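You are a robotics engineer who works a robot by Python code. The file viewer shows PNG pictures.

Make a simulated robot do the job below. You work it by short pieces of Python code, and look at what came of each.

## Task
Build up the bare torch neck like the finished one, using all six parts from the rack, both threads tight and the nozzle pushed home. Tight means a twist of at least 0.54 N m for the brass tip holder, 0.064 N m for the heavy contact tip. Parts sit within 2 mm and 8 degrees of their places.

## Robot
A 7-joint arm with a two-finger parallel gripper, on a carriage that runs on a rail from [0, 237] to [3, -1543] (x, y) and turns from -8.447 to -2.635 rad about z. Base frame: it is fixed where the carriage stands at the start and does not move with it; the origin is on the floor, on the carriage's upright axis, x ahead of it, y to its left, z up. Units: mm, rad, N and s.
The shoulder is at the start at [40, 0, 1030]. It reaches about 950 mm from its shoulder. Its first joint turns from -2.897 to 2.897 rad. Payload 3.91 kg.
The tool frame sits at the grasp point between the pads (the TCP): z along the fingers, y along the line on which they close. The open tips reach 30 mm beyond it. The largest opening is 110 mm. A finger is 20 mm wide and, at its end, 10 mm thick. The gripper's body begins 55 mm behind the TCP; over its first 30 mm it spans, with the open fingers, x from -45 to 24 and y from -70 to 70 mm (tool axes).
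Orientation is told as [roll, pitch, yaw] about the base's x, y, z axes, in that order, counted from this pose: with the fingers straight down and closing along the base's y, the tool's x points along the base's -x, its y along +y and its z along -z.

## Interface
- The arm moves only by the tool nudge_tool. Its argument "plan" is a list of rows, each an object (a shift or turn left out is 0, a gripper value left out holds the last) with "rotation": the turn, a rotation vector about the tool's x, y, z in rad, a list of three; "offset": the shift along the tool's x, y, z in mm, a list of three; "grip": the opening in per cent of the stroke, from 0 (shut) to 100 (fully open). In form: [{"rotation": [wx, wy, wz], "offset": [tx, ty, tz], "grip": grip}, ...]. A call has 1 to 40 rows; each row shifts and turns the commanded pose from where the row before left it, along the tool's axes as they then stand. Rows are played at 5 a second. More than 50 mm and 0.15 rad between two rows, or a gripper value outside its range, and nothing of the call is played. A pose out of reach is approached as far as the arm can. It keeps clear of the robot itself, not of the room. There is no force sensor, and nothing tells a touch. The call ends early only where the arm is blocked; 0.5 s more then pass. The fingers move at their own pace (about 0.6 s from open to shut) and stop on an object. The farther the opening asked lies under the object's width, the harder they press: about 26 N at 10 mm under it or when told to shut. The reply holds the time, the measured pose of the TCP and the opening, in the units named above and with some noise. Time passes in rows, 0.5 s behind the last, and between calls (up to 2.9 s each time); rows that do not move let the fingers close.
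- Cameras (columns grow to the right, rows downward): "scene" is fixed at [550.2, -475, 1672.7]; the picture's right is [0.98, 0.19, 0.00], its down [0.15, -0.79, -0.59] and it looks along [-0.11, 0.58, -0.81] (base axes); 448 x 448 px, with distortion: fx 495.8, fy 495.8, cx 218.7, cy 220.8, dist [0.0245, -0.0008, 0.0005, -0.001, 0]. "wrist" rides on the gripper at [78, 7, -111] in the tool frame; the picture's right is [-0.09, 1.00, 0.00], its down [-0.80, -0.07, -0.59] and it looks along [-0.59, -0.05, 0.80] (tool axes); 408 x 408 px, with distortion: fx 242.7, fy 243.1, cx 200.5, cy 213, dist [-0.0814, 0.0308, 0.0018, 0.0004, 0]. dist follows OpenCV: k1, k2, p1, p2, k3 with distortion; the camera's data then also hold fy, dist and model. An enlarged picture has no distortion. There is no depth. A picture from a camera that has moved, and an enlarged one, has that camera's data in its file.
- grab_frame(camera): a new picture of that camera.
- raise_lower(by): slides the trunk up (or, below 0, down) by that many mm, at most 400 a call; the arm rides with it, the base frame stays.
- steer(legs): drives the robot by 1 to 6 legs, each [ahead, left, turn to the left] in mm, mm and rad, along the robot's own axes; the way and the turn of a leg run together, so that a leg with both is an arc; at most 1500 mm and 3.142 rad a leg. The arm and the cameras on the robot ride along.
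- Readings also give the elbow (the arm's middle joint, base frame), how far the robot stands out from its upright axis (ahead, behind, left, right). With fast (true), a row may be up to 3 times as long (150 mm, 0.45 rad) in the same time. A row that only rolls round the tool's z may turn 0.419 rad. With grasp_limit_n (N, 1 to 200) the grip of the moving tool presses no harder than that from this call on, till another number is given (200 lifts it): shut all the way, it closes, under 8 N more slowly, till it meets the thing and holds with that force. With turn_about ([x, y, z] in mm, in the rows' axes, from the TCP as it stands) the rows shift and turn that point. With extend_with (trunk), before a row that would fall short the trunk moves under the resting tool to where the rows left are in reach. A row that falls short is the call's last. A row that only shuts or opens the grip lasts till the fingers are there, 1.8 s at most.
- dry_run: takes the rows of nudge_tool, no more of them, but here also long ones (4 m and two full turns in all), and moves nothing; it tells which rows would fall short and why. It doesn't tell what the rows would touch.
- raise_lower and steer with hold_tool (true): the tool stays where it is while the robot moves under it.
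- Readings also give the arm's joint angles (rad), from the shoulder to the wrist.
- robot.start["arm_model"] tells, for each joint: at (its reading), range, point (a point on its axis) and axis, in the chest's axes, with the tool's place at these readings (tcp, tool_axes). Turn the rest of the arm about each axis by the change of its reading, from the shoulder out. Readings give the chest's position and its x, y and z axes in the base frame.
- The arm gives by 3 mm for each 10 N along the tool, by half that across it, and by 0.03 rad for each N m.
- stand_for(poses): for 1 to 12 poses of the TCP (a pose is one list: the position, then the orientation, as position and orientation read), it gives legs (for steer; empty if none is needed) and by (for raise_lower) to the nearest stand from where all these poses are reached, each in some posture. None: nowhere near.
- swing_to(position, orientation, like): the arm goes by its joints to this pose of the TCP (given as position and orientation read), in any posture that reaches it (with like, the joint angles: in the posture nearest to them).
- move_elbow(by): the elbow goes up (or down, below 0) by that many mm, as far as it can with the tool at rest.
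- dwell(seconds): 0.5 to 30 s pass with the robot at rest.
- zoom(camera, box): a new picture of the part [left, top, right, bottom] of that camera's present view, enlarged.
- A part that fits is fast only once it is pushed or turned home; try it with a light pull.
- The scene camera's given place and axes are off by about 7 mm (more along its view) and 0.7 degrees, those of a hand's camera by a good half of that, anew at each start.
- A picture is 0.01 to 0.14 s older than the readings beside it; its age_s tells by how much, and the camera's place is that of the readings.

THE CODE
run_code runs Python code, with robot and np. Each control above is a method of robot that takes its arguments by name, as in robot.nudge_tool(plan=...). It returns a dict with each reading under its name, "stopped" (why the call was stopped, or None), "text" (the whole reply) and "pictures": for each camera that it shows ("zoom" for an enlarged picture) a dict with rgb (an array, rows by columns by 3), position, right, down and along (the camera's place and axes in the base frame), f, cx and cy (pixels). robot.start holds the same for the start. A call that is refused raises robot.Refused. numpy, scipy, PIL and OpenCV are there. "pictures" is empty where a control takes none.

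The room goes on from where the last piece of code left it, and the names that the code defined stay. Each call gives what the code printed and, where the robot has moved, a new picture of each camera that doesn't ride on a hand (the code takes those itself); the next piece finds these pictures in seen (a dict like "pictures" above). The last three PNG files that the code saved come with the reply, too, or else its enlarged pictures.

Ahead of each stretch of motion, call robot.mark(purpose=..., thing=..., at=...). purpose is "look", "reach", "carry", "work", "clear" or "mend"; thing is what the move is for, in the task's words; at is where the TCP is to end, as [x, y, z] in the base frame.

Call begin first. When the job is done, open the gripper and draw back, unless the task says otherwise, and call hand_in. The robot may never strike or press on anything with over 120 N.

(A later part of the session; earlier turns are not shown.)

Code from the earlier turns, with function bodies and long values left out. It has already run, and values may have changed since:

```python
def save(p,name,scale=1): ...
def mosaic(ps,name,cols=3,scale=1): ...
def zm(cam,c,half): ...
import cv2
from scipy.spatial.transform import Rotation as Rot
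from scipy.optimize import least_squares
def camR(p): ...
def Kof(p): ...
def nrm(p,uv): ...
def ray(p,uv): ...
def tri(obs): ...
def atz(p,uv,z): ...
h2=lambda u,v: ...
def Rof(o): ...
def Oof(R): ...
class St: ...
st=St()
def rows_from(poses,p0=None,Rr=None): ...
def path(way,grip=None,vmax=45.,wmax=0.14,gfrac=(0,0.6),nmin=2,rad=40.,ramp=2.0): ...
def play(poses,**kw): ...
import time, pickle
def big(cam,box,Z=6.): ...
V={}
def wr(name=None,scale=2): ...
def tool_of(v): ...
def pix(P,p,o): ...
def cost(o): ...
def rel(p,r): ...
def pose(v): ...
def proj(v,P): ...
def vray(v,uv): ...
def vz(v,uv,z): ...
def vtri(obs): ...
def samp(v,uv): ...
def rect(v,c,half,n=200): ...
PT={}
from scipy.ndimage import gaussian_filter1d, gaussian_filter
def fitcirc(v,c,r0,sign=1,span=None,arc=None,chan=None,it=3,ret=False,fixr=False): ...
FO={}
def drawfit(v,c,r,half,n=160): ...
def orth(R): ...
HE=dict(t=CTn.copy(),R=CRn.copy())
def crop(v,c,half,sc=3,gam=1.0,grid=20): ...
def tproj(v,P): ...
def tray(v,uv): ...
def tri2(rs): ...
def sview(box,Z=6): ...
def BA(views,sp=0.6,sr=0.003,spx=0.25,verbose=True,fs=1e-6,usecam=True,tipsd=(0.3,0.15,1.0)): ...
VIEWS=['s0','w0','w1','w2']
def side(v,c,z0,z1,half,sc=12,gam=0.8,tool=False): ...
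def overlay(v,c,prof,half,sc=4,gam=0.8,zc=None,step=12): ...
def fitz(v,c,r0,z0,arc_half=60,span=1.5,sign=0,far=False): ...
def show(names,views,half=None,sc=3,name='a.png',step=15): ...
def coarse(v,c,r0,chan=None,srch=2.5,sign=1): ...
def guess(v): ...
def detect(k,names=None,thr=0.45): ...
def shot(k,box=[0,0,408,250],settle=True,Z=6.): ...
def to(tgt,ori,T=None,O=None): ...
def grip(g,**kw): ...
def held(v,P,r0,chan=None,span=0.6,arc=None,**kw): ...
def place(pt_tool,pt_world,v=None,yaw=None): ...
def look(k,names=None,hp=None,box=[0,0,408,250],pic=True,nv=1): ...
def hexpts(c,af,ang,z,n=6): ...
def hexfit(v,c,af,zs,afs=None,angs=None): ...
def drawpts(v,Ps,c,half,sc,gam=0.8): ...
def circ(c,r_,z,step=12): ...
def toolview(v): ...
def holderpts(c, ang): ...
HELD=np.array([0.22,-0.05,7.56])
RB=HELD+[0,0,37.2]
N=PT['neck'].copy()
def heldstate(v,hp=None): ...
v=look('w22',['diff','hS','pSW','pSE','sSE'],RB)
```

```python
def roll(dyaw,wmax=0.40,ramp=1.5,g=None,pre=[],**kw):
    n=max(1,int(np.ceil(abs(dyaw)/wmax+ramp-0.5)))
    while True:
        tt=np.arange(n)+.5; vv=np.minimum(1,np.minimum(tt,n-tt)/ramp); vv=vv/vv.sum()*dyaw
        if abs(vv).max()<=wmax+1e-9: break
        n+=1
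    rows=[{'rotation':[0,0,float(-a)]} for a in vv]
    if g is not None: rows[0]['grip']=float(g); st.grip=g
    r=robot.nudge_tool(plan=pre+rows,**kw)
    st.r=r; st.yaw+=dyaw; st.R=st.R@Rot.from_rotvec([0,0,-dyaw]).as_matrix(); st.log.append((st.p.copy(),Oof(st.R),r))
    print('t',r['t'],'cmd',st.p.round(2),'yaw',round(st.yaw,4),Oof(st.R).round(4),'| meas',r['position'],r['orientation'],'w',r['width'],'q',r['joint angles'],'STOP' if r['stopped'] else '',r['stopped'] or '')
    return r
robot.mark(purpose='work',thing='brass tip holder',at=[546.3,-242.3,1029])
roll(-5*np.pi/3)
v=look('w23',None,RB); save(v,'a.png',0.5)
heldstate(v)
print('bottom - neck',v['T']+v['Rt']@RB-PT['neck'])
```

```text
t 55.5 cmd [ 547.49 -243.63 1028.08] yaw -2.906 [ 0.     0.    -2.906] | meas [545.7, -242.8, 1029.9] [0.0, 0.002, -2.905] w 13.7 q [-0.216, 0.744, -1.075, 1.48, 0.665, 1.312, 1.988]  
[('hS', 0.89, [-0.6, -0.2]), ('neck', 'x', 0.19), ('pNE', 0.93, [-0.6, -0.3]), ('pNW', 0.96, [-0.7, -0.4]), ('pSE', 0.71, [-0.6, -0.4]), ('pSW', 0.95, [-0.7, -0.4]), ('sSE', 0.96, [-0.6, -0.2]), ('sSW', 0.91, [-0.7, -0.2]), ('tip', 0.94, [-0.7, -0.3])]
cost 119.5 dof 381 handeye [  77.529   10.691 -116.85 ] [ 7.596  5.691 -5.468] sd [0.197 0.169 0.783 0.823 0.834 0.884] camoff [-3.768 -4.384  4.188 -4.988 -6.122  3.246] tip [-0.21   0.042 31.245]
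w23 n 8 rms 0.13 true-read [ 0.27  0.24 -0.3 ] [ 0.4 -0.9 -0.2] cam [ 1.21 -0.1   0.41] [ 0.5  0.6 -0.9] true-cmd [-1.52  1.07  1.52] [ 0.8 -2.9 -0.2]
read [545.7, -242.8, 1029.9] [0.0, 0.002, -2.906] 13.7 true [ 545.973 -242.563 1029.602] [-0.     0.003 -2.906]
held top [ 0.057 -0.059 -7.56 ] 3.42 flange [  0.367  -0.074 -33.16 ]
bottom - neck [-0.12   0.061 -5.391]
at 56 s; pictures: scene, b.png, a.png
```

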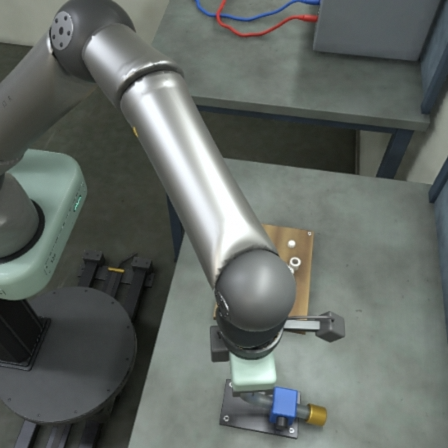

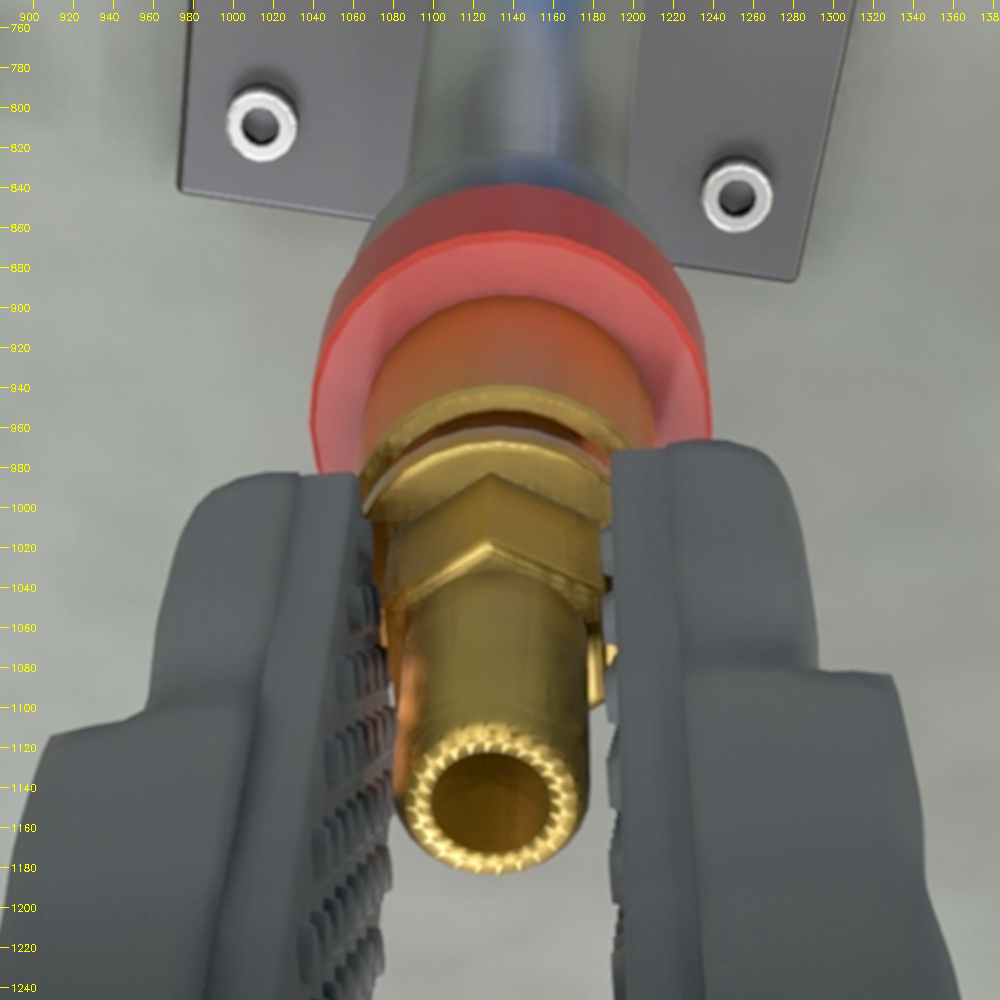

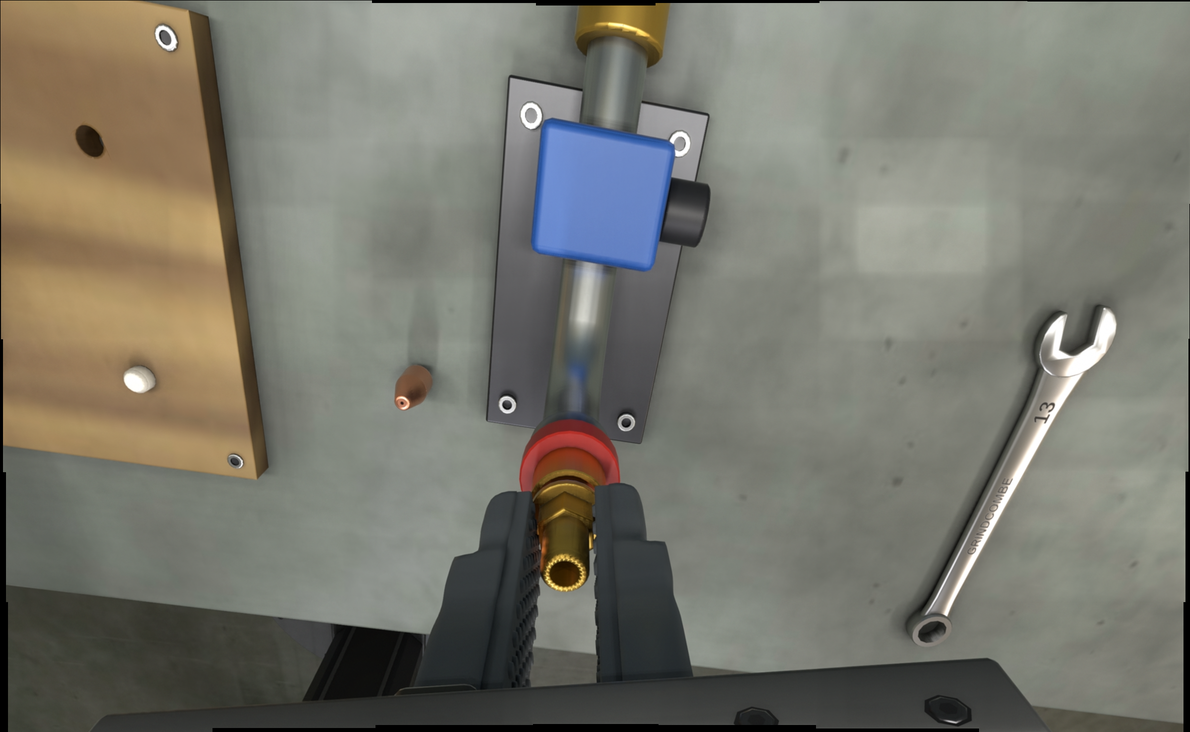

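```python
def rollrows(dyaw,dz=0.,dxy=(0,0),wmax=0.40):
    """rows of an eased roll about the upright tool axis; the shift rides in the slow first and last rows"""
    sg=np.sign(dyaw); A=abs(dyaw)
    if A<=0.3: steps=[A/2,A/2]
    elif A<=0.9: n=int(np.ceil((A-0.24)/0.3)); steps=[0.12]+[(A-0.24)/n]*n+[0.12]
    else:
        n=int(np.ceil((A-0.24-0.56)/wmax)); steps=[0.12,0.28]+[(A-0.8)/n]*n+[0.28,0.12]
    poses=[];p=st.q_p.copy();y=st.q_y
    for i,a in enumerate(steps):
        y+=sg*a
        if i in (0,len(steps)-1): p=p+np.array([dxy[0],dxy[1],dz])/2
        poses.append((p.copy(),Rof((0,0,y)),None))
    st.q_p=p;st.q_y=y; return poses
def begin_q(): st.q_p=st.p.copy(); st.q_y=st.yaw; return []
def q_hold(g=None,d=(0,0,0)):
    st.q_p=st.q_p+np.array(d,float); return [(st.q_p.copy(),Rof((0,0,st.q_y)),g)]
def playq(poses,**kw):
    rows=rows_from(poses)
    for r_ in rows:
        if np.linalg.norm(r_['offset'])<1e-6: r_.pop('offset')
        r_['rotation']=[0. if abs(a)<1e-7 else a for a in r_['rotation']]
        if not any(r_['rotation']): r_.pop('rotation')
    r=robot.nudge_tool(plan=rows,**kw)
    st.r=r; st.p=poses[-1][0].copy(); st.R=poses[-1][1].copy(); st.yaw=st.q_y
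    for q in poses:
        if q[2] is not None: st.grip=q[2]
    print('t',r['t'],'cmd',st.p.round(2),'yaw',round(st.yaw,4),'| meas',r['position'],r['orientation'],'w',r['width'],'q',r['joint angles'],'elbow',r['elbow'],'STOP' if r['stopped'] else '',r['stopped'] or '')
    return r
def holder_meas(v,zguess,show=True):
    """free holder on the neck: height of its top and angle of its flats"""
    N=PT['neck']; c=np.array([N[0],N[1],zguess]); I=gaussian_filter(v['fl'].mean(2),0.8)
    C=v['C']; a0=np.degrees(np.arctan2(C[1]-N[1],C[0]-N[0]))
    zf=fitz(v,c,9.5,zguess-27.3,arc_half=35,span=1.5)
    b=hexfit(v,c,12.4,np.arange(zguess-16.5-1.5,zguess-16.5+1.5,0.1))
    print('flange lower edge z',round(zf,2),'hex top z',round(b[1],2),'flats at',b[2],'hand',round(np.degrees(Oof(v['Rt'])[2]+np.pi/2)%60,1))
    return zf,b
ps=begin_q()+q_hold(d=(0,0,1.5))+q_hold(19)+rollrows(5*np.pi/3)
playq(ps)
v=look('w24',['diff','hS','pSW','pSE','sSE'],RB)
print('neck axis in tool',v['Rt'].T@(PT['neck']-v['T']),'tip z',(v['T']+v['Rt']@HE['tip'])[2])
holder_meas(V['w22'],990.25-4.44+37.2);holder_meas(V['w23'],990.25-5.39+37.2);holder_meas(v,990.25-5.39+37.2)
```

```text
t 60.2 cmd [ 547.49 -243.63 1029.58] yaw 2.33 | meas [547.1, -242.7, 1028.5] [0.003, -0.003, 2.331] w 20.8 q [0.478, 0.506, 0.045, 1.477, -0.026, 1.162, -2.758] elbow [236.2, -97.9, 1344.3]  
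[('diff', 0.93, [0.6, -0.8]), ('hS', 0.89, [0.7, -0.4]), ('pSE', 0.94, [0.9, 0.3]), ('pSW', 0.94, [1.3, 0.2]), ('sSE', 0.95, [0.7, -0.3])]
cost 129.8 dof 397 handeye [  77.511   10.724 -116.864] [ 7.539  5.708 -5.537] sd [0.193 0.167 0.783 0.804 0.818 0.872] camoff [-3.795 -4.294  4.207 -4.997 -6.136  3.325] tip [-0.237  0.075 31.227]
w24 n 5 rms 0.05 true-read [-0.83 -0.27  0.98] [-0.1  0.6 -1.3] cam [ 1.04 -1.7  -0.19] [-0.9 -0.8 -1.3] true-cmd [-1.02  0.86 -0.2 ] [-0.7  2.7 -4.3]
read [547.3, -242.5, 1028.4] [0.002, -0.001, 2.327] 20.8 true [ 546.469 -242.77  1029.379] [ 0.002 -0.001  2.326]
neck axis in tool [-0.209 -0.317 39.164] tip z 998.152914166609
flange lower edge z 995.19 hex top z 1006.51 flats at 38.0 hand 43.3
flange lower edge z 994.26 hex top z 1005.86 flats at 41.5 hand 43.5
flange lower edge z 996.06 hex top z 1005.36 flats at 40.5 hand 43.3
at 61 s; pictures: scene, b.png
```

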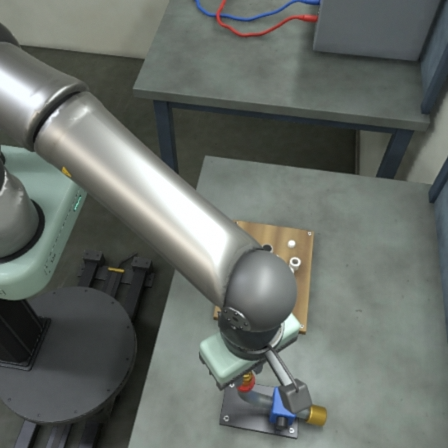

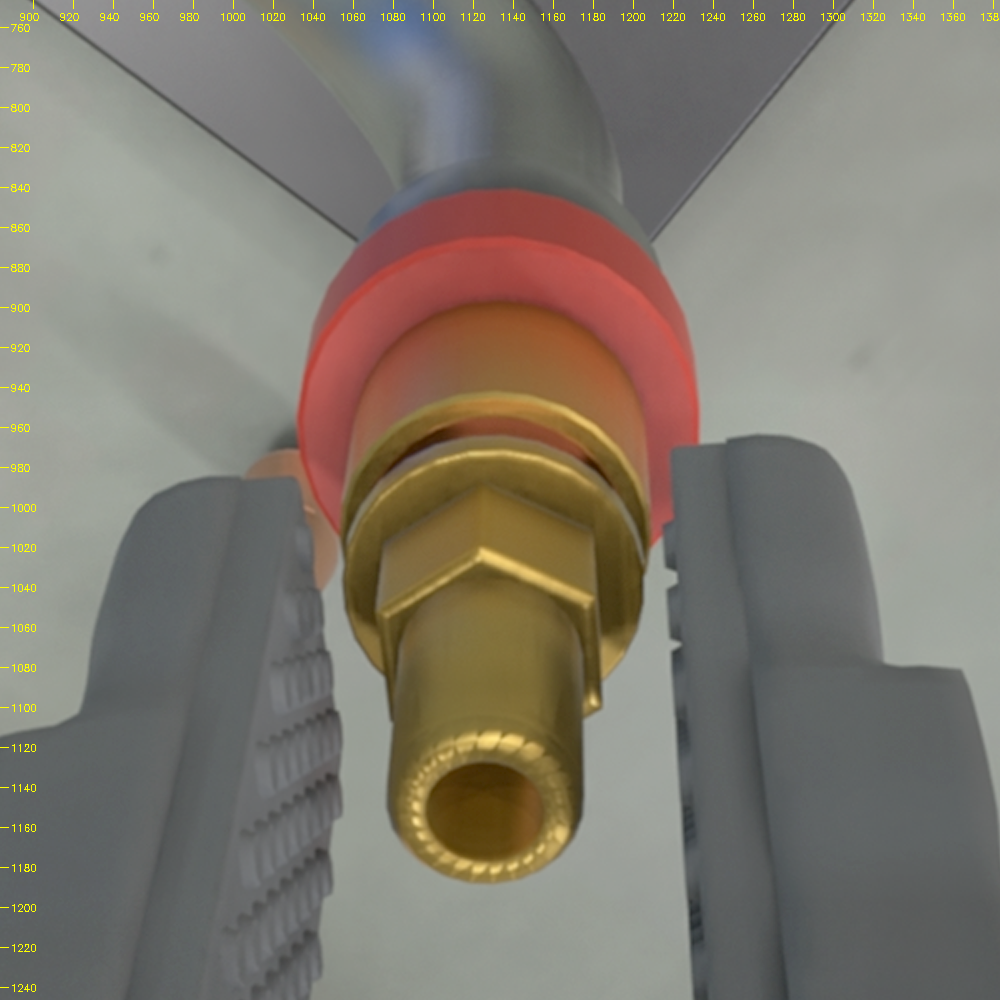

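```python
S5=5*np.pi/3
FE=['hS','pNE','pNW','pSW','sSE','sSW','tip']
playq(begin_q()+q_hold(0)+rollrows(-S5,dz=-1.1))
playq(begin_q()+q_hold(19)+rollrows(S5)+q_hold()+q_hold(0)+rollrows(-S5,dz=-1.05))
v=look('w25',FE,RB); heldstate(v)
holder_meas(v,990.25-7.5+37.2)
```

```text
t 64.8 cmd [ 547.49 -243.63 1028.48] yaw -2.906 | meas [547.6, -242.1, 1027.2] [0.001, 0.0, -2.907] w 13.8 q [-0.22, 0.75, -1.084, 1.48, 0.674, 1.316, 1.984] elbow [312.3, 27.3, 1296.5]  
t 72.8 cmd [ 547.49 -243.63 1027.43] yaw -2.906 | meas [546.4, -243.4, 1027.3] [0.003, 0.0, -2.907] w 13.8 q [-0.216, 0.742, -1.072, 1.484, 0.661, 1.307, 1.991] elbow [312.1, 27.2, 1296.7]  
[('hS', 0.9, [-0.1, -2.0]), ('pNE', 0.93, [-0.1, -1.3]), ('pNW', 0.96, [0.1, -1.5]), ('pSW', 0.95, [0.1, -1.3]), ('sSE', 0.96, [-0.2, -1.8]), ('sSW', 0.91, [0.3, -1.7]), ('tip', 0.94, [0.2, -1.5])]
cost 138.8 dof 417 handeye [  77.493   10.714 -116.867] [ 7.716  5.565 -5.523] sd [0.184 0.162 0.782 0.77  0.796 0.853] camoff [-3.805 -4.226  4.228 -5.042 -6.074  3.337] tip [-0.227  0.044 31.237]
w25 n 7 rms 0.11 true-read [-0.37  0.83  0.53] [ 2.6 -2.3 -0.8] cam [ 1.46 -0.07  0.11] [0.6 0.5 0.9] true-cmd [-1.46  1.06  0.4 ] [-0.3 -3.   0.2]
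read [546.4, -243.4, 1027.3] [0.003, 0.0, -2.905] 13.8 true [ 546.033 -242.573 1027.828] [ 0.001  0.003 -2.906]
held top [ 0.361 -0.163 -7.56 ] 3.43 flange [  0.584  -0.093 -33.16 ]
flange lower edge z 992.07 hex top z 1003.55 flats at 43.0 hand 43.5
at 73 s; pictures: scene, b.png
```

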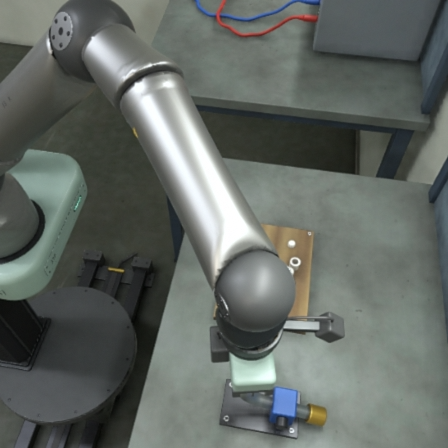

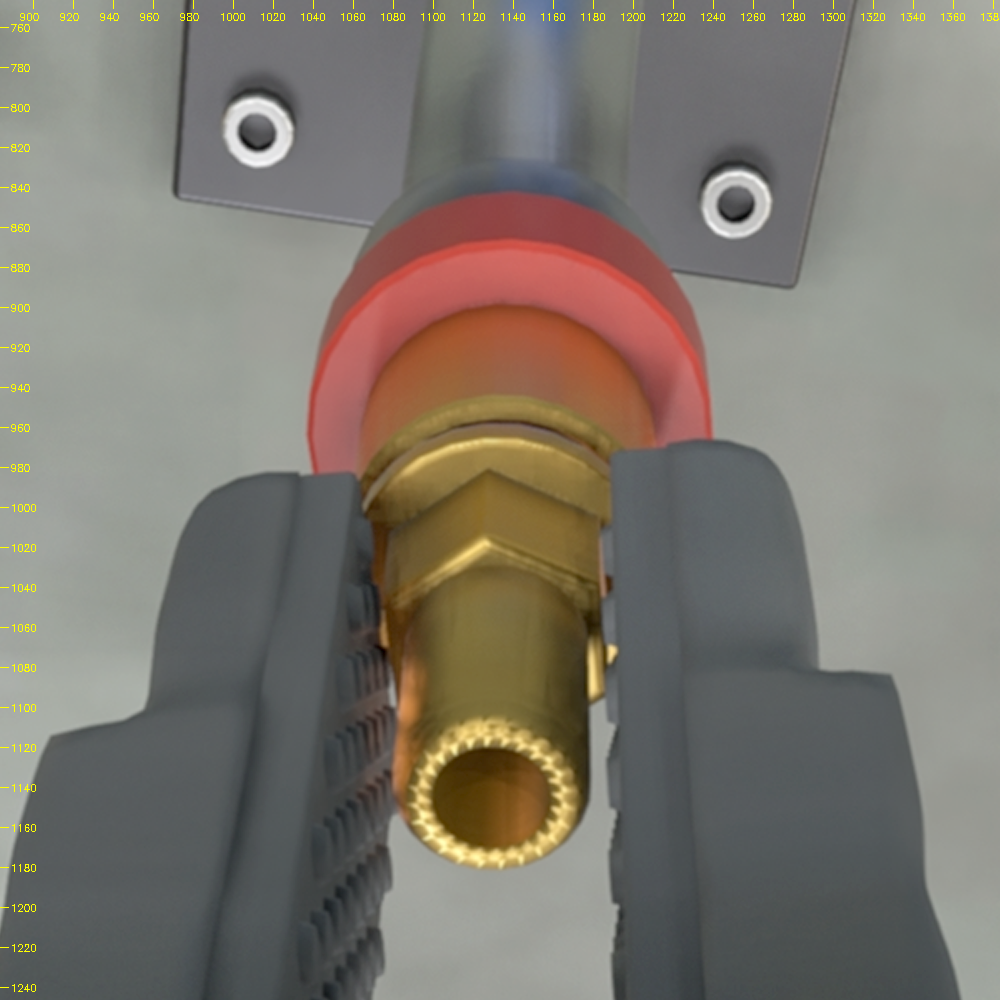

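```python
playq(begin_q()+q_hold(19)+rollrows(S5,dz=-0.2)+q_hold()+q_hold(0)+rollrows(-S5,dz=-1.05))
v=look('w26',FE,RB); heldstate(v)
holder_meas(v,990.25-8.55+37.2)
N=PT['neck']; print(N)
for k in ('w22','w23','w25','w26'):
    vv=V[k]; print(k,'sleeve top edge',fitz(vv,N+[0.25,-0.1,0],10,989.6,arc_half=35,span=1.0))
```

```text
t 81.1 cmd [ 547.49 -243.63 1026.18] yaw -2.906 | meas [547.0, -242.2, 1025.9] [0.001, 0.002, -2.907] w 13.8 q [-0.223, 0.752, -1.086, 1.489, 0.681, 1.307, 1.979] elbow [312.7, 27.1, 1292.4]  
[('hS', 0.9, [0.1, -0.1]), ('pNE', 0.94, [0.3, 0.1]), ('pNW', 0.96, [0.3, -0.0]), ('pSW', 0.95, [0.3, -0.1]), ('sSE', 0.96, [0.1, 0.0]), ('sSW', 0.91, [0.1, 0.0]), ('tip', 0.94, [0.3, 0.0])]
cost 143.4 dof 437 handeye [  77.435   10.726 -116.896] [ 7.886  5.498 -5.551] sd [0.178 0.157 0.781 0.744 0.778 0.838] camoff [-3.827 -4.223  4.252 -5.086 -6.056  3.379] tip [-0.259  0.047 31.221]
w26 n 7 rms 0.09 true-read [-0.66 -0.12 -0.1 ] [ 0.8 -2.1 -1.3] cam [ 0.97 -0.14 -0.21] [-0.3  0.7 -0.4] true-cmd [-1.15  1.2  -0.39] [ 0.3 -4.3 -0.3]
read [547.0, -242.3, 1025.9] [0.001, 0.002, -2.905] 13.8 true [ 546.34  -242.424 1025.797] [ 0.001  0.004 -2.906]
held top [-0.458 -0.118 -7.56 ] 3.53 flange [ -0.168  -0.029 -33.16 ]
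flange lower edge z 992.92 hex top z 1002.4 flats at 43.5 hand 43.5
[ 546.468 -242.472  990.199]
w22 sleeve top edge 989.2599999999994
w23 sleeve top edge 989.679999999999
w25 sleeve top edge 989.4599999999992
w26 sleeve top edge 989.3599999999993
at 82 s; pictures: scene, b.png
```

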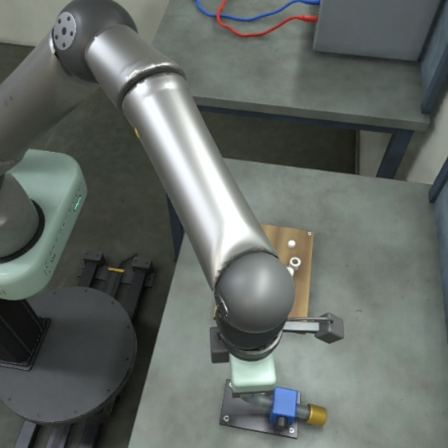

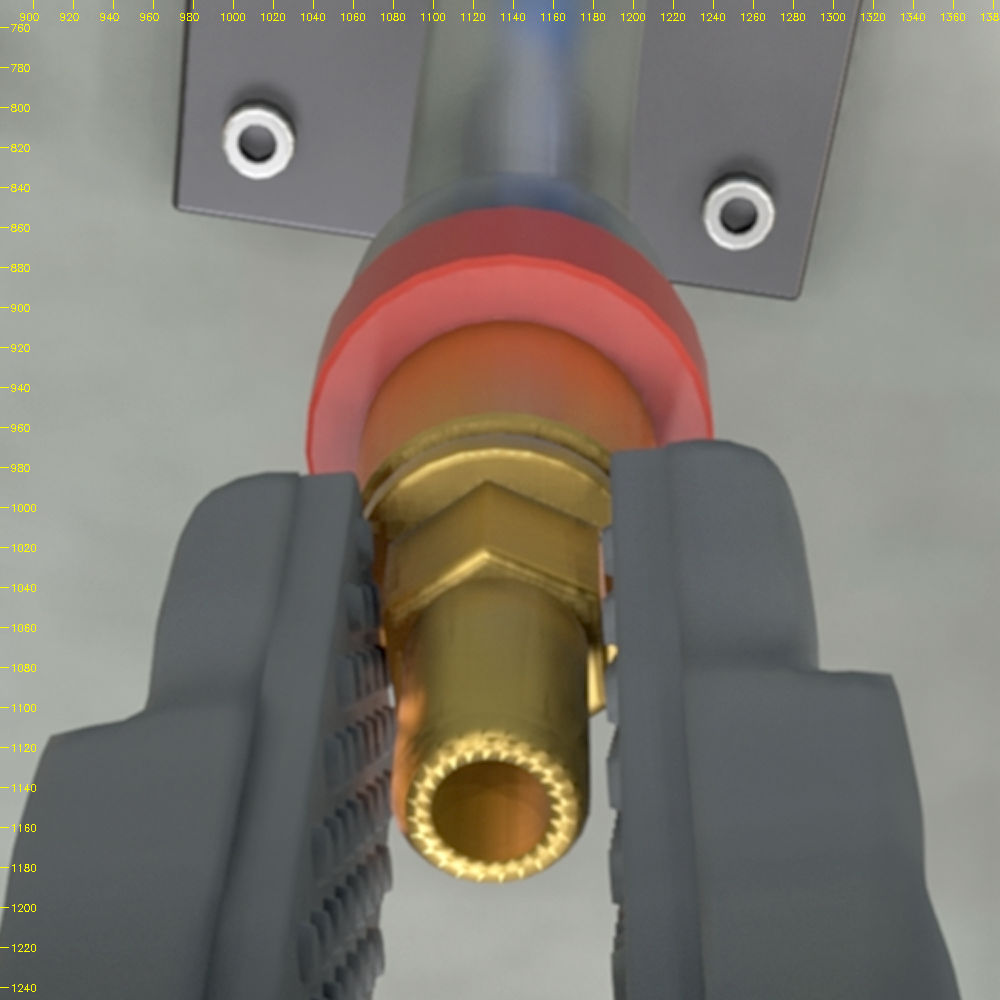

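```python
def lag(r): return ((r['orientation'][2]-st.yaw+np.pi)%(2*np.pi)-np.pi)
r=playq(begin_q()+q_hold(19)+rollrows(S5,dz=0.1)+q_hold()+q_hold(0)+rollrows(-1.9,dz=-0.4),grasp_limit_n=200)
print('lag',round(lag(r),4))
for i in range(6):
    if lag(r)>0.008 or r['width']>14.4 or r['stopped']: break
    r=playq(begin_q()+rollrows(-0.5,dz=-0.08)); print('lag',round(lag(r),4))
v=look('w27',None,RB); heldstate(v)
holder_meas(v,990.25-9.2+37.2)
```

```text
t 87.9 cmd [ 547.49 -243.63 1025.88] yaw 0.43 | meas [546.8, -242.3, 1026.0] [-0.001, -0.002, 0.431] w 13.8 q [0.209, 0.525, -0.342, 1.491, 0.187, 1.155, -1.014] elbow [255.5, -58.9, 1339.8]  
lag 0.001
t 88.8 cmd [ 547.49 -243.63 1025.8 ] yaw -0.07 | meas [546.8, -242.1, 1025.9] [-0.003, -0.001, -0.073] w 13.8 q [0.12, 0.543, -0.471, 1.489, 0.257, 1.168, -0.562] elbow [263.9, -40.2, 1335.8]  
lag -0.003
t 89.7 cmd [ 547.49 -243.63 1025.72] yaw -0.57 | meas [546.9, -242.0, 1025.8] [-0.002, -0.003, -0.574] w 13.8 q [0.058, 0.564, -0.569, 1.489, 0.314, 1.18, -0.101] elbow [266.9, -32.4, 1332.0]  
lag -0.004
t 90.6 cmd [ 547.49 -243.63 1025.64] yaw -1.07 | meas [547.0, -242.0, 1025.7] [-0.002, 0.0, -1.076] w 13.8 q [0.0, 0.59, -0.667, 1.484, 0.377, 1.201, 0.354] elbow [273.5, -22.1, 1328.7]  
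lag -0.006
t 91.5 cmd [ 547.49 -243.63 1025.56] yaw -1.57 | meas [547.1, -242.7, 1025.6] [-0.002, -0.004, -1.572] w 13.7 q [-0.077, 0.628, -0.792, 1.487, 0.459, 1.218, 0.791] elbow [285.6, -9.2, 1322.9]  
lag -0.002
t 92.5 cmd [ 547.49 -243.63 1025.48] yaw -2.07 | meas [547.0, -243.6, 1025.1] [-0.002, -0.001, -2.065] w 11.8 q [-0.129, 0.665, -0.89, 1.485, 0.527, 1.246, 1.237] elbow [297.5, 4.7, 1313.1]  
lag 0.005
t 93.4 cmd [ 547.49 -243.63 1025.4 ] yaw -2.57 | meas [546.7, -243.5, 1025.2] [-0.001, -0.002, -2.574] w 13.8 q [-0.187, 0.716, -1.007, 1.484, 0.614, 1.286, 1.688] elbow [304.9, 13.4, 1304.3]  
lag -0.004
[('neck', 'x', 0.05), ('pNE', 0.92, [0.9, -0.6]), ('pNW', 0.96, [1.1, -0.7]), ('pSE', 'x', 0.4), ('pSW', 'x', 0.4), ('sSW', 0.92, [1.1, -1.0]), ('tip', 0.95, [1.1, -0.8])]
cost 150.0 dof 451 handeye [  77.409   10.712 -116.915] [ 7.938  5.439 -5.592] sd [0.175 0.155 0.78  0.731 0.766 0.827] camoff [-3.853 -4.185  4.275 -5.094 -5.995  3.487] tip [-0.276  0.022 31.206]
w27 n 4 rms 0.05 true-read [-0.97  0.47  0.46] [ 1.2 -0.4 -1.3] cam [ 1.29 -0.02 -0.05] [1.4 0.8 0.1] true-cmd [-1.76  0.6   0.25] [ 1.   1.8 -3.3]
read [546.7, -243.5, 1025.2] [-0.001, -0.002, -2.572] 13.8 true [ 545.727 -243.032 1025.656] [-0.002 -0.001 -2.573]
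held top [ 0.626 -0.019 -7.56 ] 3.42 flange [  1.009  -0.034 -33.16 ]
flange lower edge z 992.29 hex top z 1001.75 flats at 4.5 hand 2.6
at 94 s; pictures: scene, b.png
```

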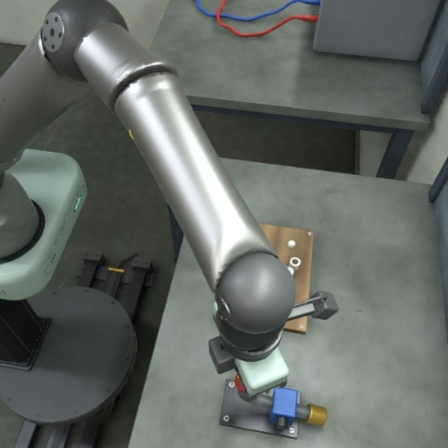

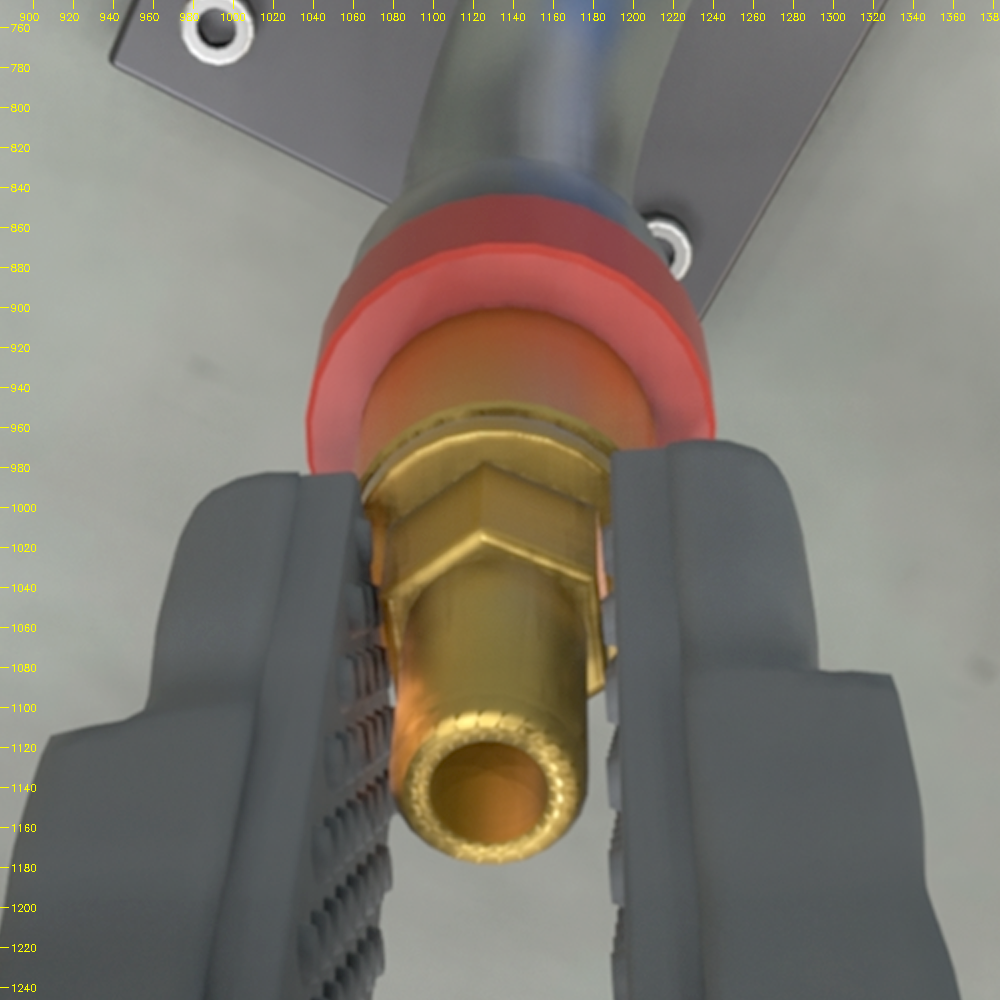

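```python
def rectw(v,x0,x1,y0,y1,z,sc=6,gam=0.9):
    X,Y=np.meshgrid(np.arange(x0,x1,1/sc),np.arange(y1,y0,-1/sc)); P=np.stack([X,Y,np.full_like(X,z)],-1)
    if 'fl' not in v: v['fl']=v['rgb'].astype(np.float32)
    im=(255*(samp(v,proj(v,P)).clip(0,255)/255)**gam).astype(np.uint8).copy()
    for x in range(int(x0)//10*10+10,int(x1),10):
        u=int((x-x0)*sc); cv2.line(im,(u,0),(u,6),(255,255,0),1); cv2.putText(im,str(x),(u-12,17),0,0.35,(255,255,0),1)
    for y in range(int(y0)//10*10+10,int(y1),10):
        u=int((y1-y)*sc); cv2.line(im,(0,u),(6,u),(255,255,0),1); cv2.putText(im,str(y),(8,u+4),0,0.35,(255,255,0),1)
    return im
mosaic([rectw(V[k],410,610,-470,-425,855,7) for k in ('w1','w2','w6','w26')],'a.png',cols=1)
ims=[]
for k,c in (('w26',(436,-452,855)),('w19',(436,-452,855)),('w2',(436,-452,855)),('w26',(580,-443,853)),('w6',(580,-443,853)),('w2',(580,-443,853))):
    ims.append(crop(V[k],proj(V[k],c),110 if k!='w2' else 55,2 if k!='w2' else 4,0.9))
mosaic(ims,'b.png',cols=3)
```

```text
at 94 s; pictures: a.png, b.png
```

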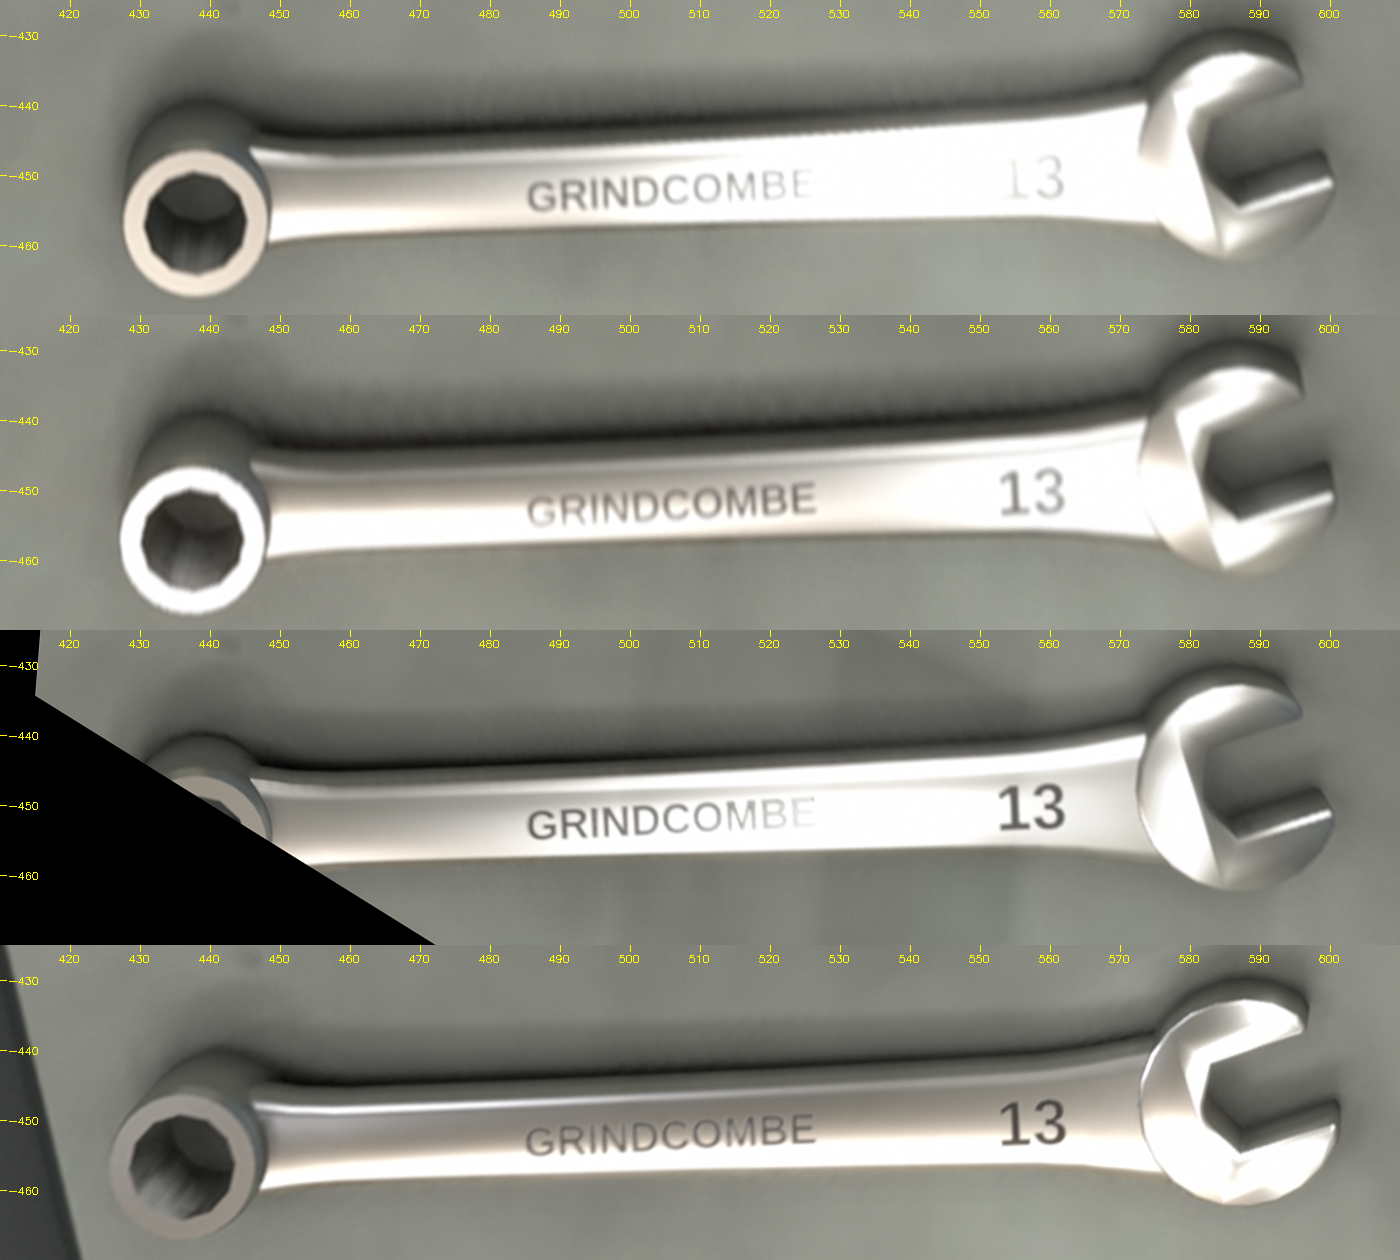

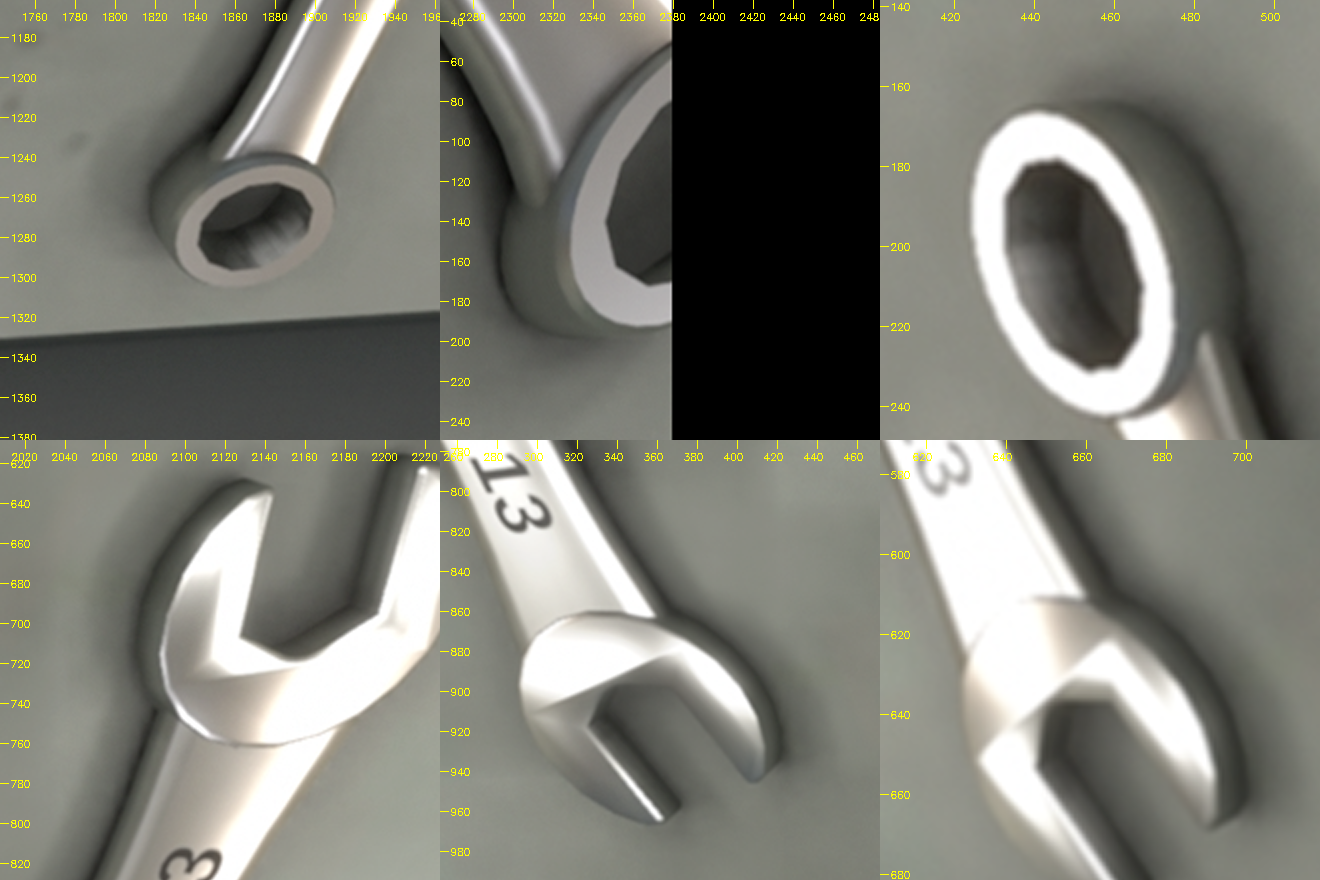

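```python
robot.mark(purpose='clear',thing='brass tip holder',at=[546,-243,1070])
grip(26)
robot.mark(purpose='reach',thing='spanner',at=[527,-450.5,882])
Y=-np.pi+np.radians(1.9)
ps=path([(st.p+[0,0,62],(0,0,st.yaw)),((529,-440,1040),(0,0,Y+0.04)),((528,-451.3,925),(0,0,Y))],rad=45)
print(len(ps),robot.dry_run(plan=rows_from(ps))['text'])
play(ps)
v=shot('w28'); detect('w28'); print(st.r['position'],st.r['orientation'],st.r['elbow']); save(v,'a.png',0.55)
```

```text
t 94.6 cmd [ 547.49 -243.63 1025.4 ] [ 0.    0.   -2.57] | meas [546.8, -243.4, 1025.2] [-0.001, -0.002, -2.572] w 28.4 q [-0.187, 0.716, -1.007, 1.484, 0.614, 1.286, 1.688] chest [-0.6, 0.7, 1028.9]  
10 every row is in reach
t 97.0 cmd [ 528.  -451.3  925. ] [ 0.     0.    -3.108] | meas [524.7, -449.1, 924.3] [-0.002, -0.002, -3.111] w 28.4 q [0.312, 1.075, -0.958, 1.103, 0.834, 1.337, 1.948] chest [0.3, -0.3, 1029.0]  
[]
[524.4, -449.2, 924.3] [-0.002, -0.002, -3.111] [362.5, -136.0, 1191.0]
at 98 s; pictures: scene, a.png
```

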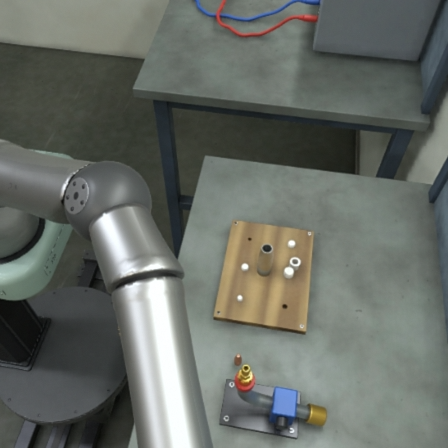

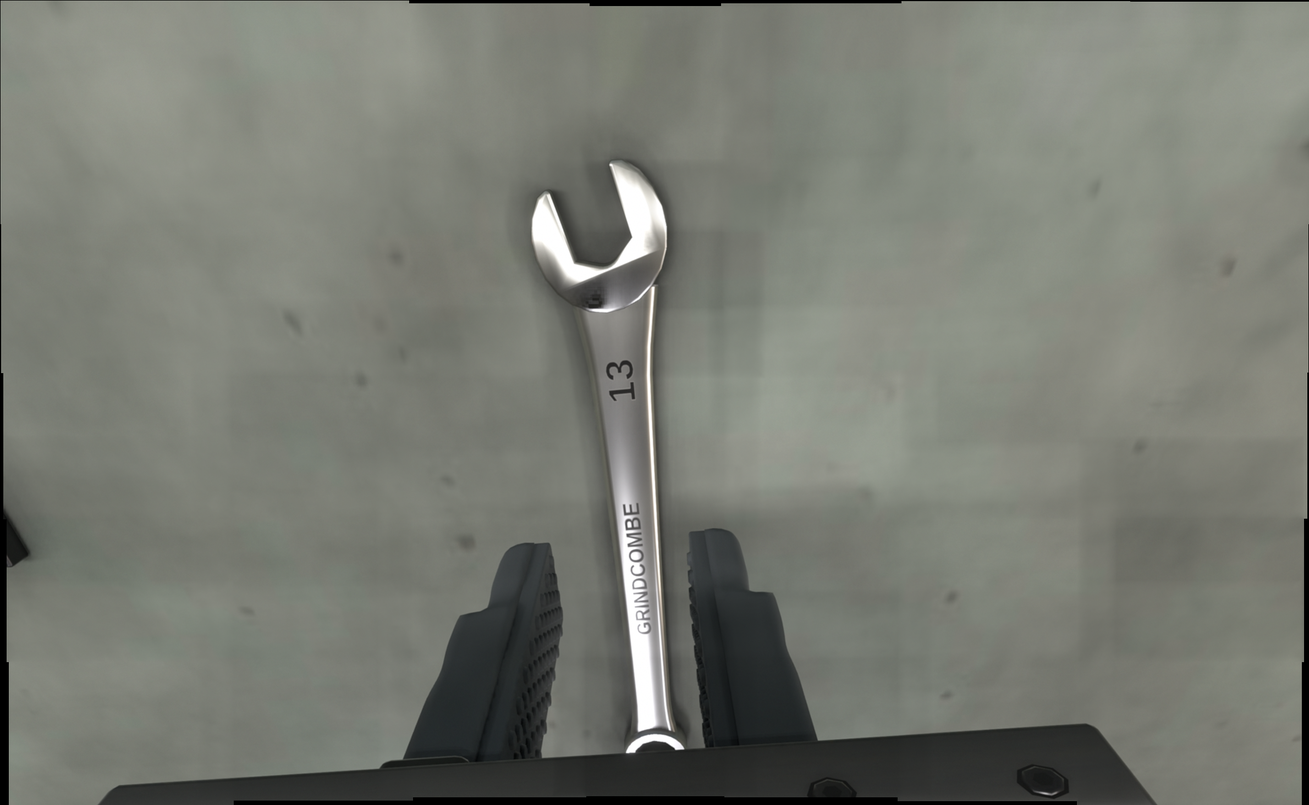

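```python
def rpatch(v,c,half,res=0.15,hp=2.0):
    if 'fl' not in v: v['fl']=v['rgb'].astype(np.float32)
    g=np.arange(-int(half/res),int(half/res)+1)*res; X,Y=np.meshgrid(g,g)
    uv=proj(v,np.stack([c[0]+X,c[1]+Y,np.full_like(X,c[2])],-1)); H_,W_=v['rgb'].shape[:2]
    if uv[...,0].min()<15 or uv[...,1].min()<15 or uv[...,0].max()>W_-15 or uv[...,1].max()>H_-15: return None
    I=np.log(samp(v,uv).mean(2).clip(1,255)); return (gaussian_filter(I,0.25/res)-gaussian_filter(I,hp/res)).astype(np.float32)
def pmatch(vr,vv,c,half=4,srch=3,res=0.15):
    a=rpatch(vr,c,half+3,res); b=rpatch(vv,c,half+srch+3,res)
    if a is None or b is None: return None,0
    m=int(3/res); a=a[m:-m,m:-m]; b=b[m:-m,m:-m]
    S=cv2.matchTemplate(b,a,cv2.TM_CCOEFF_NORMED); j,i=np.unravel_index(S.argmax(),S.shape)
    if not(0<i<S.shape[1]-1 and 0<j<S.shape[0]-1): return None,0
    sub=lambda l,m_,r_:0.5*(l-r_)/(l-2*m_+r_)
    d=np.array([i+sub(S[j,i-1],S[j,i],S[j,i+1])-(S.shape[1]-1)/2,j+sub(S[j-1,i],S[j,i],S[j+1,i])-(S.shape[0]-1)/2,0])*res
    return proj(vv,np.array(c)+d),float(S[j,i])
PATCH={}
def addpatch(n,kref,c,views,thr=0.75,half=4):
    PT[n]=np.array(c,float); PATCH[n]=(kref,half); FO[(n,kref)]=proj(V[kref],c); got=[]
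    for k in views:
        uv,s_=pmatch(V[kref],V[k],c,half)
        if uv is not None and s_>thr: FO[(n,k)]=uv; got.append(k)
    print(n,np.round(c,1),got)
k2=1/0.55
OLD=['w1','w2','w6','w7','w9','w13','w19','w23','w25','w26','w27']
for i,uv in enumerate([(396,257),(293,322),(361,380),(465,541),(1228,266),(952,597),(1139,446),(247,610),(946,694)]):
    addpatch('k%d'%i,'w28',vz(v,np.array(uv)*k2,849.8),OLD)
for i,uv in enumerate([(621,380),(632,520),(640,600)]):
    addpatch('x%d'%i,'w28',vz(v,np.array(uv)*k2,855.),OLD,thr=0.7,half=3.2)
VIEWS.append('w28'); t0=time.time(); BA(VIEWS,verbose=1); print(time.time()-t0)
for n in PATCH: print(n,PT[n])
SH=sview([225,350,270,400],6); N=PT['neck']; Hc=np.array([N[0],N[1],1018.2])
print(hexfit(SH,Hc,12.4,np.arange(1000,1003.5,0.1)))
save(drawpts(SH,holderpts(Hc,np.radians(4.5)),Hc-[0,0,22],110,4),'a.png')
```

```text
k0 [ 584.7 -400.7  849.8] ['w1', 'w2', 'w6', 'w7', 'w9', 'w13', 'w23', 'w25', 'w26', 'w27']
k1 [ 572.7 -373.   849.8] ['w1', 'w2', 'w6', 'w7', 'w9', 'w13', 'w23', 'w25', 'w26', 'w27']
k2 [ 559.  -385.5  849.8] ['w1', 'w2', 'w6', 'w7', 'w9', 'w13', 'w23', 'w25', 'w26', 'w27']
k3 [ 514.8 -402.7  849.8] ['w1', 'w2', 'w6', 'w7', 'w9', 'w13', 'w23', 'w25', 'w26', 'w27']
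k4 [ 573.3 -589.6  849.8] ['w1', 'w2']
k5 [ 489.5 -543.7  849.8] ['w1', 'w2', 'w23', 'w25', 'w26']
k6 [ 532.5 -583.6  849.8] ['w1', 'w2', 'w27']
k7 [ 495.9 -332.9  849.8] ['w1', 'w2', 'w6', 'w7', 'w9', 'w13', 'w19', 'w23', 'w25', 'w26', 'w27']
k8 [ 453.1 -548.9  849.8] ['w2', 'w23', 'w25', 'w26']
x0 [ 557. -450.  855.] ['w1', 'w2', 'w6', 'w7', 'w9', 'w13', 'w23', 'w25', 'w26', 'w27']
x1 [ 521.  -450.4  855. ] ['w6']
x2 [ 496.2 -451.2  855. ] ['w1', 'w2', 'w6', 'w23', 'w25', 'w26']
cost 381.2 dof 609 handeye [  77.328   10.712 -116.962] [ 8.249  5.404 -5.44 ] sd [0.16  0.145 0.749 0.68  0.726 0.782] camoff [-3.794 -4.318  4.222 -5.383 -6.003  3.224] tip [-0.311  0.025 31.183]
w28 n 12 rms 3.62 true-read [ 0.72 -0.48  0.39] [0.7 0.6 0.6] cam [-0.58  1.35  0.06] [-1.8  1.2 -1. ] true-cmd [-2.88  1.62 -0.31] [ 2.6  2.7 -2. ]
41.04331851005554
k0 [ 585.301 -400.894  849.278]
k1 [ 573.213 -373.007  849.328]
k2 [ 559.429 -385.55   849.298]
k3 [ 515.058 -402.908  849.342]
k4 [ 573.948 -590.401  849.538]
k5 [ 489.804 -544.487  849.453]
k6 [ 532.96  -584.487  849.451]
k7 [ 495.929 -332.728  849.371]
k8 [ 453.287 -549.636  849.52 ]
x0 [ 557.574 -450.357  854.987]
x1 [ 521.132 -450.743  854.04 ]
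x2 [ 495.048 -449.278  855.355]
(142.01571655273438, np.float64(1003.0000000000007), np.float64(1.5000000000000002), 12.4)
at 98 s; pictures: a.png
```

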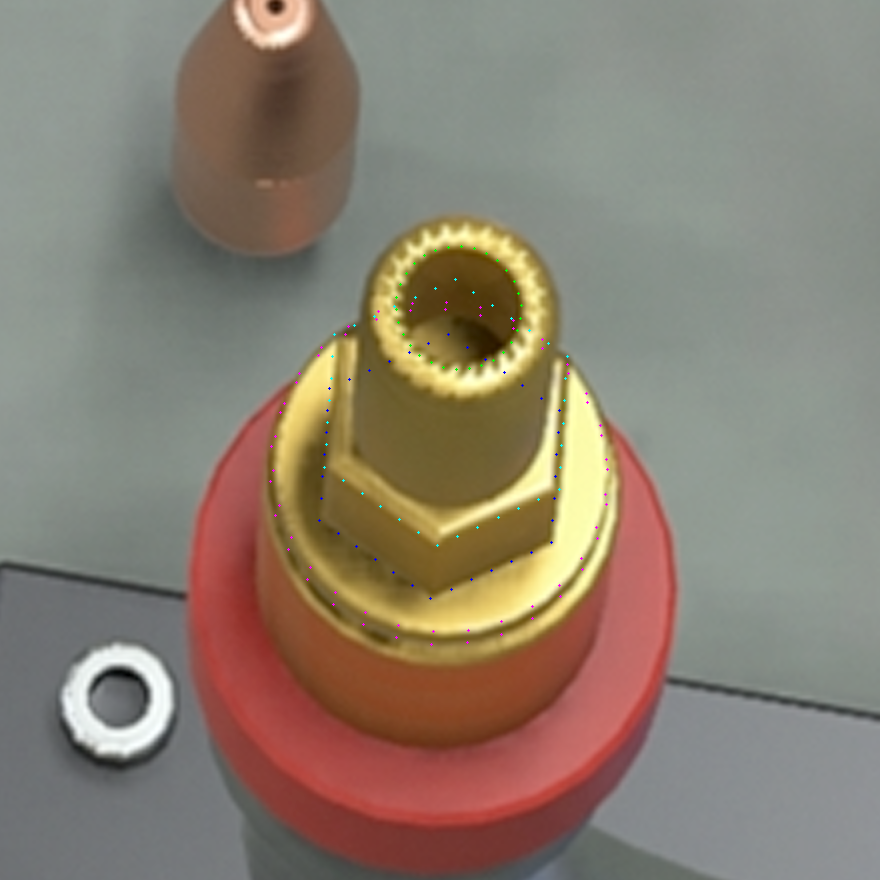

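```python
for key in [k for k in FO if k[0] in ('x1','x2')]: del FO[key]
for n in ('x1','x2'): PATCH.pop(n); PT.pop(n)
def pnp(k,verbose=True):
    v=V[k]; ns=[n for (n,kk) in FO if kk==k and n in PT]; P=np.array([PT[n] for n in ns]).reshape(-1,3); UV=np.array([FO[(n,k)] for n in ns]).reshape(-1,2); R0_=Rof(v['ori'])
    def mk(x):
        Rt=cv2.Rodrigues(x[3:]*1e-3)[0]@R0_; T=v['tcp']+x[:3]; return T,Rt,T+Rt@HE['t'],Rt@HE['R']
    def f(x):
        T,Rt,C,R=mk(x); c=(P-C)@R; e=np.c_[v['cx']+v['f']*c[:,0]/c[:,2],v['cy']+v['f']*c[:,1]/c[:,2]]-UV
        en=e/np.hypot(0.2,0.03*v['f']/c[:,2])[:,None]; en=en/np.sqrt(np.sqrt(1+(en**2).sum(1,keepdims=True)/4)); f.e=e
        return np.r_[en.ravel(),x[:3]/0.6,x[3:]/1.5]
    s=least_squares(f,np.zeros(6),method='lm'); f(s.x); v['T'],v['Rt'],v['C'],v['Rw']=mk(s.x); cm=v['cmd']
    if verbose: print(k,'n',len(ns),'rms',np.sqrt((f.e**2).mean()).round(2) if len(ns) else None,'true',v['T'].round(2),Oof(v['Rt']).round(4),'true-read',s.x.round(1),'true-cmd',(v['T']-cm[0]).round(2),(Rot.from_matrix(v['Rt']@Rof(cm[1]).T).as_rotvec()*1e3).round(1),'w',v['width'])
def look(k,names=None,hp=None,box=[0,0,408,250],pic=True,patches=None,settle=True,half=250,sc=2):
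    v=shot(k,box,settle=settle); detect(k,names)
    for n in (PATCH if patches is None else patches):
        uv,s_=pmatch(V[PATCH[n][0]],v,PT[n],PATCH[n][1])
        if uv is not None and s_>0.75: FO[(n,k)]=uv
    pnp(k)
    if pic and hp is not None: save(crop(v,tproj(v,hp),half,sc,0.7),'b.png')
    return v
pnp('w28'); v=V['w28']
mosaic([rectw(v,565,610,-470,-425,855.5,20,1.2),rectw(V['w26'],565,610,-470,-425,855.5,20,1.2)],'a.png',cols=2)
save(rectw(v,480,610,-470,-430,854,10,1.0),'b.png')
```

```text
w28 n 10 rms 0.09 true [ 525.11 -449.7   924.69] [-0.003 -0.002 -3.111] true-read [ 0.7 -0.5  0.4  0.9  0.4  0.5] true-cmd [-2.89  1.6  -0.31] [ 2.8  2.5 -2. ] w 28.4
at 98 s; pictures: a.png, b.png
```

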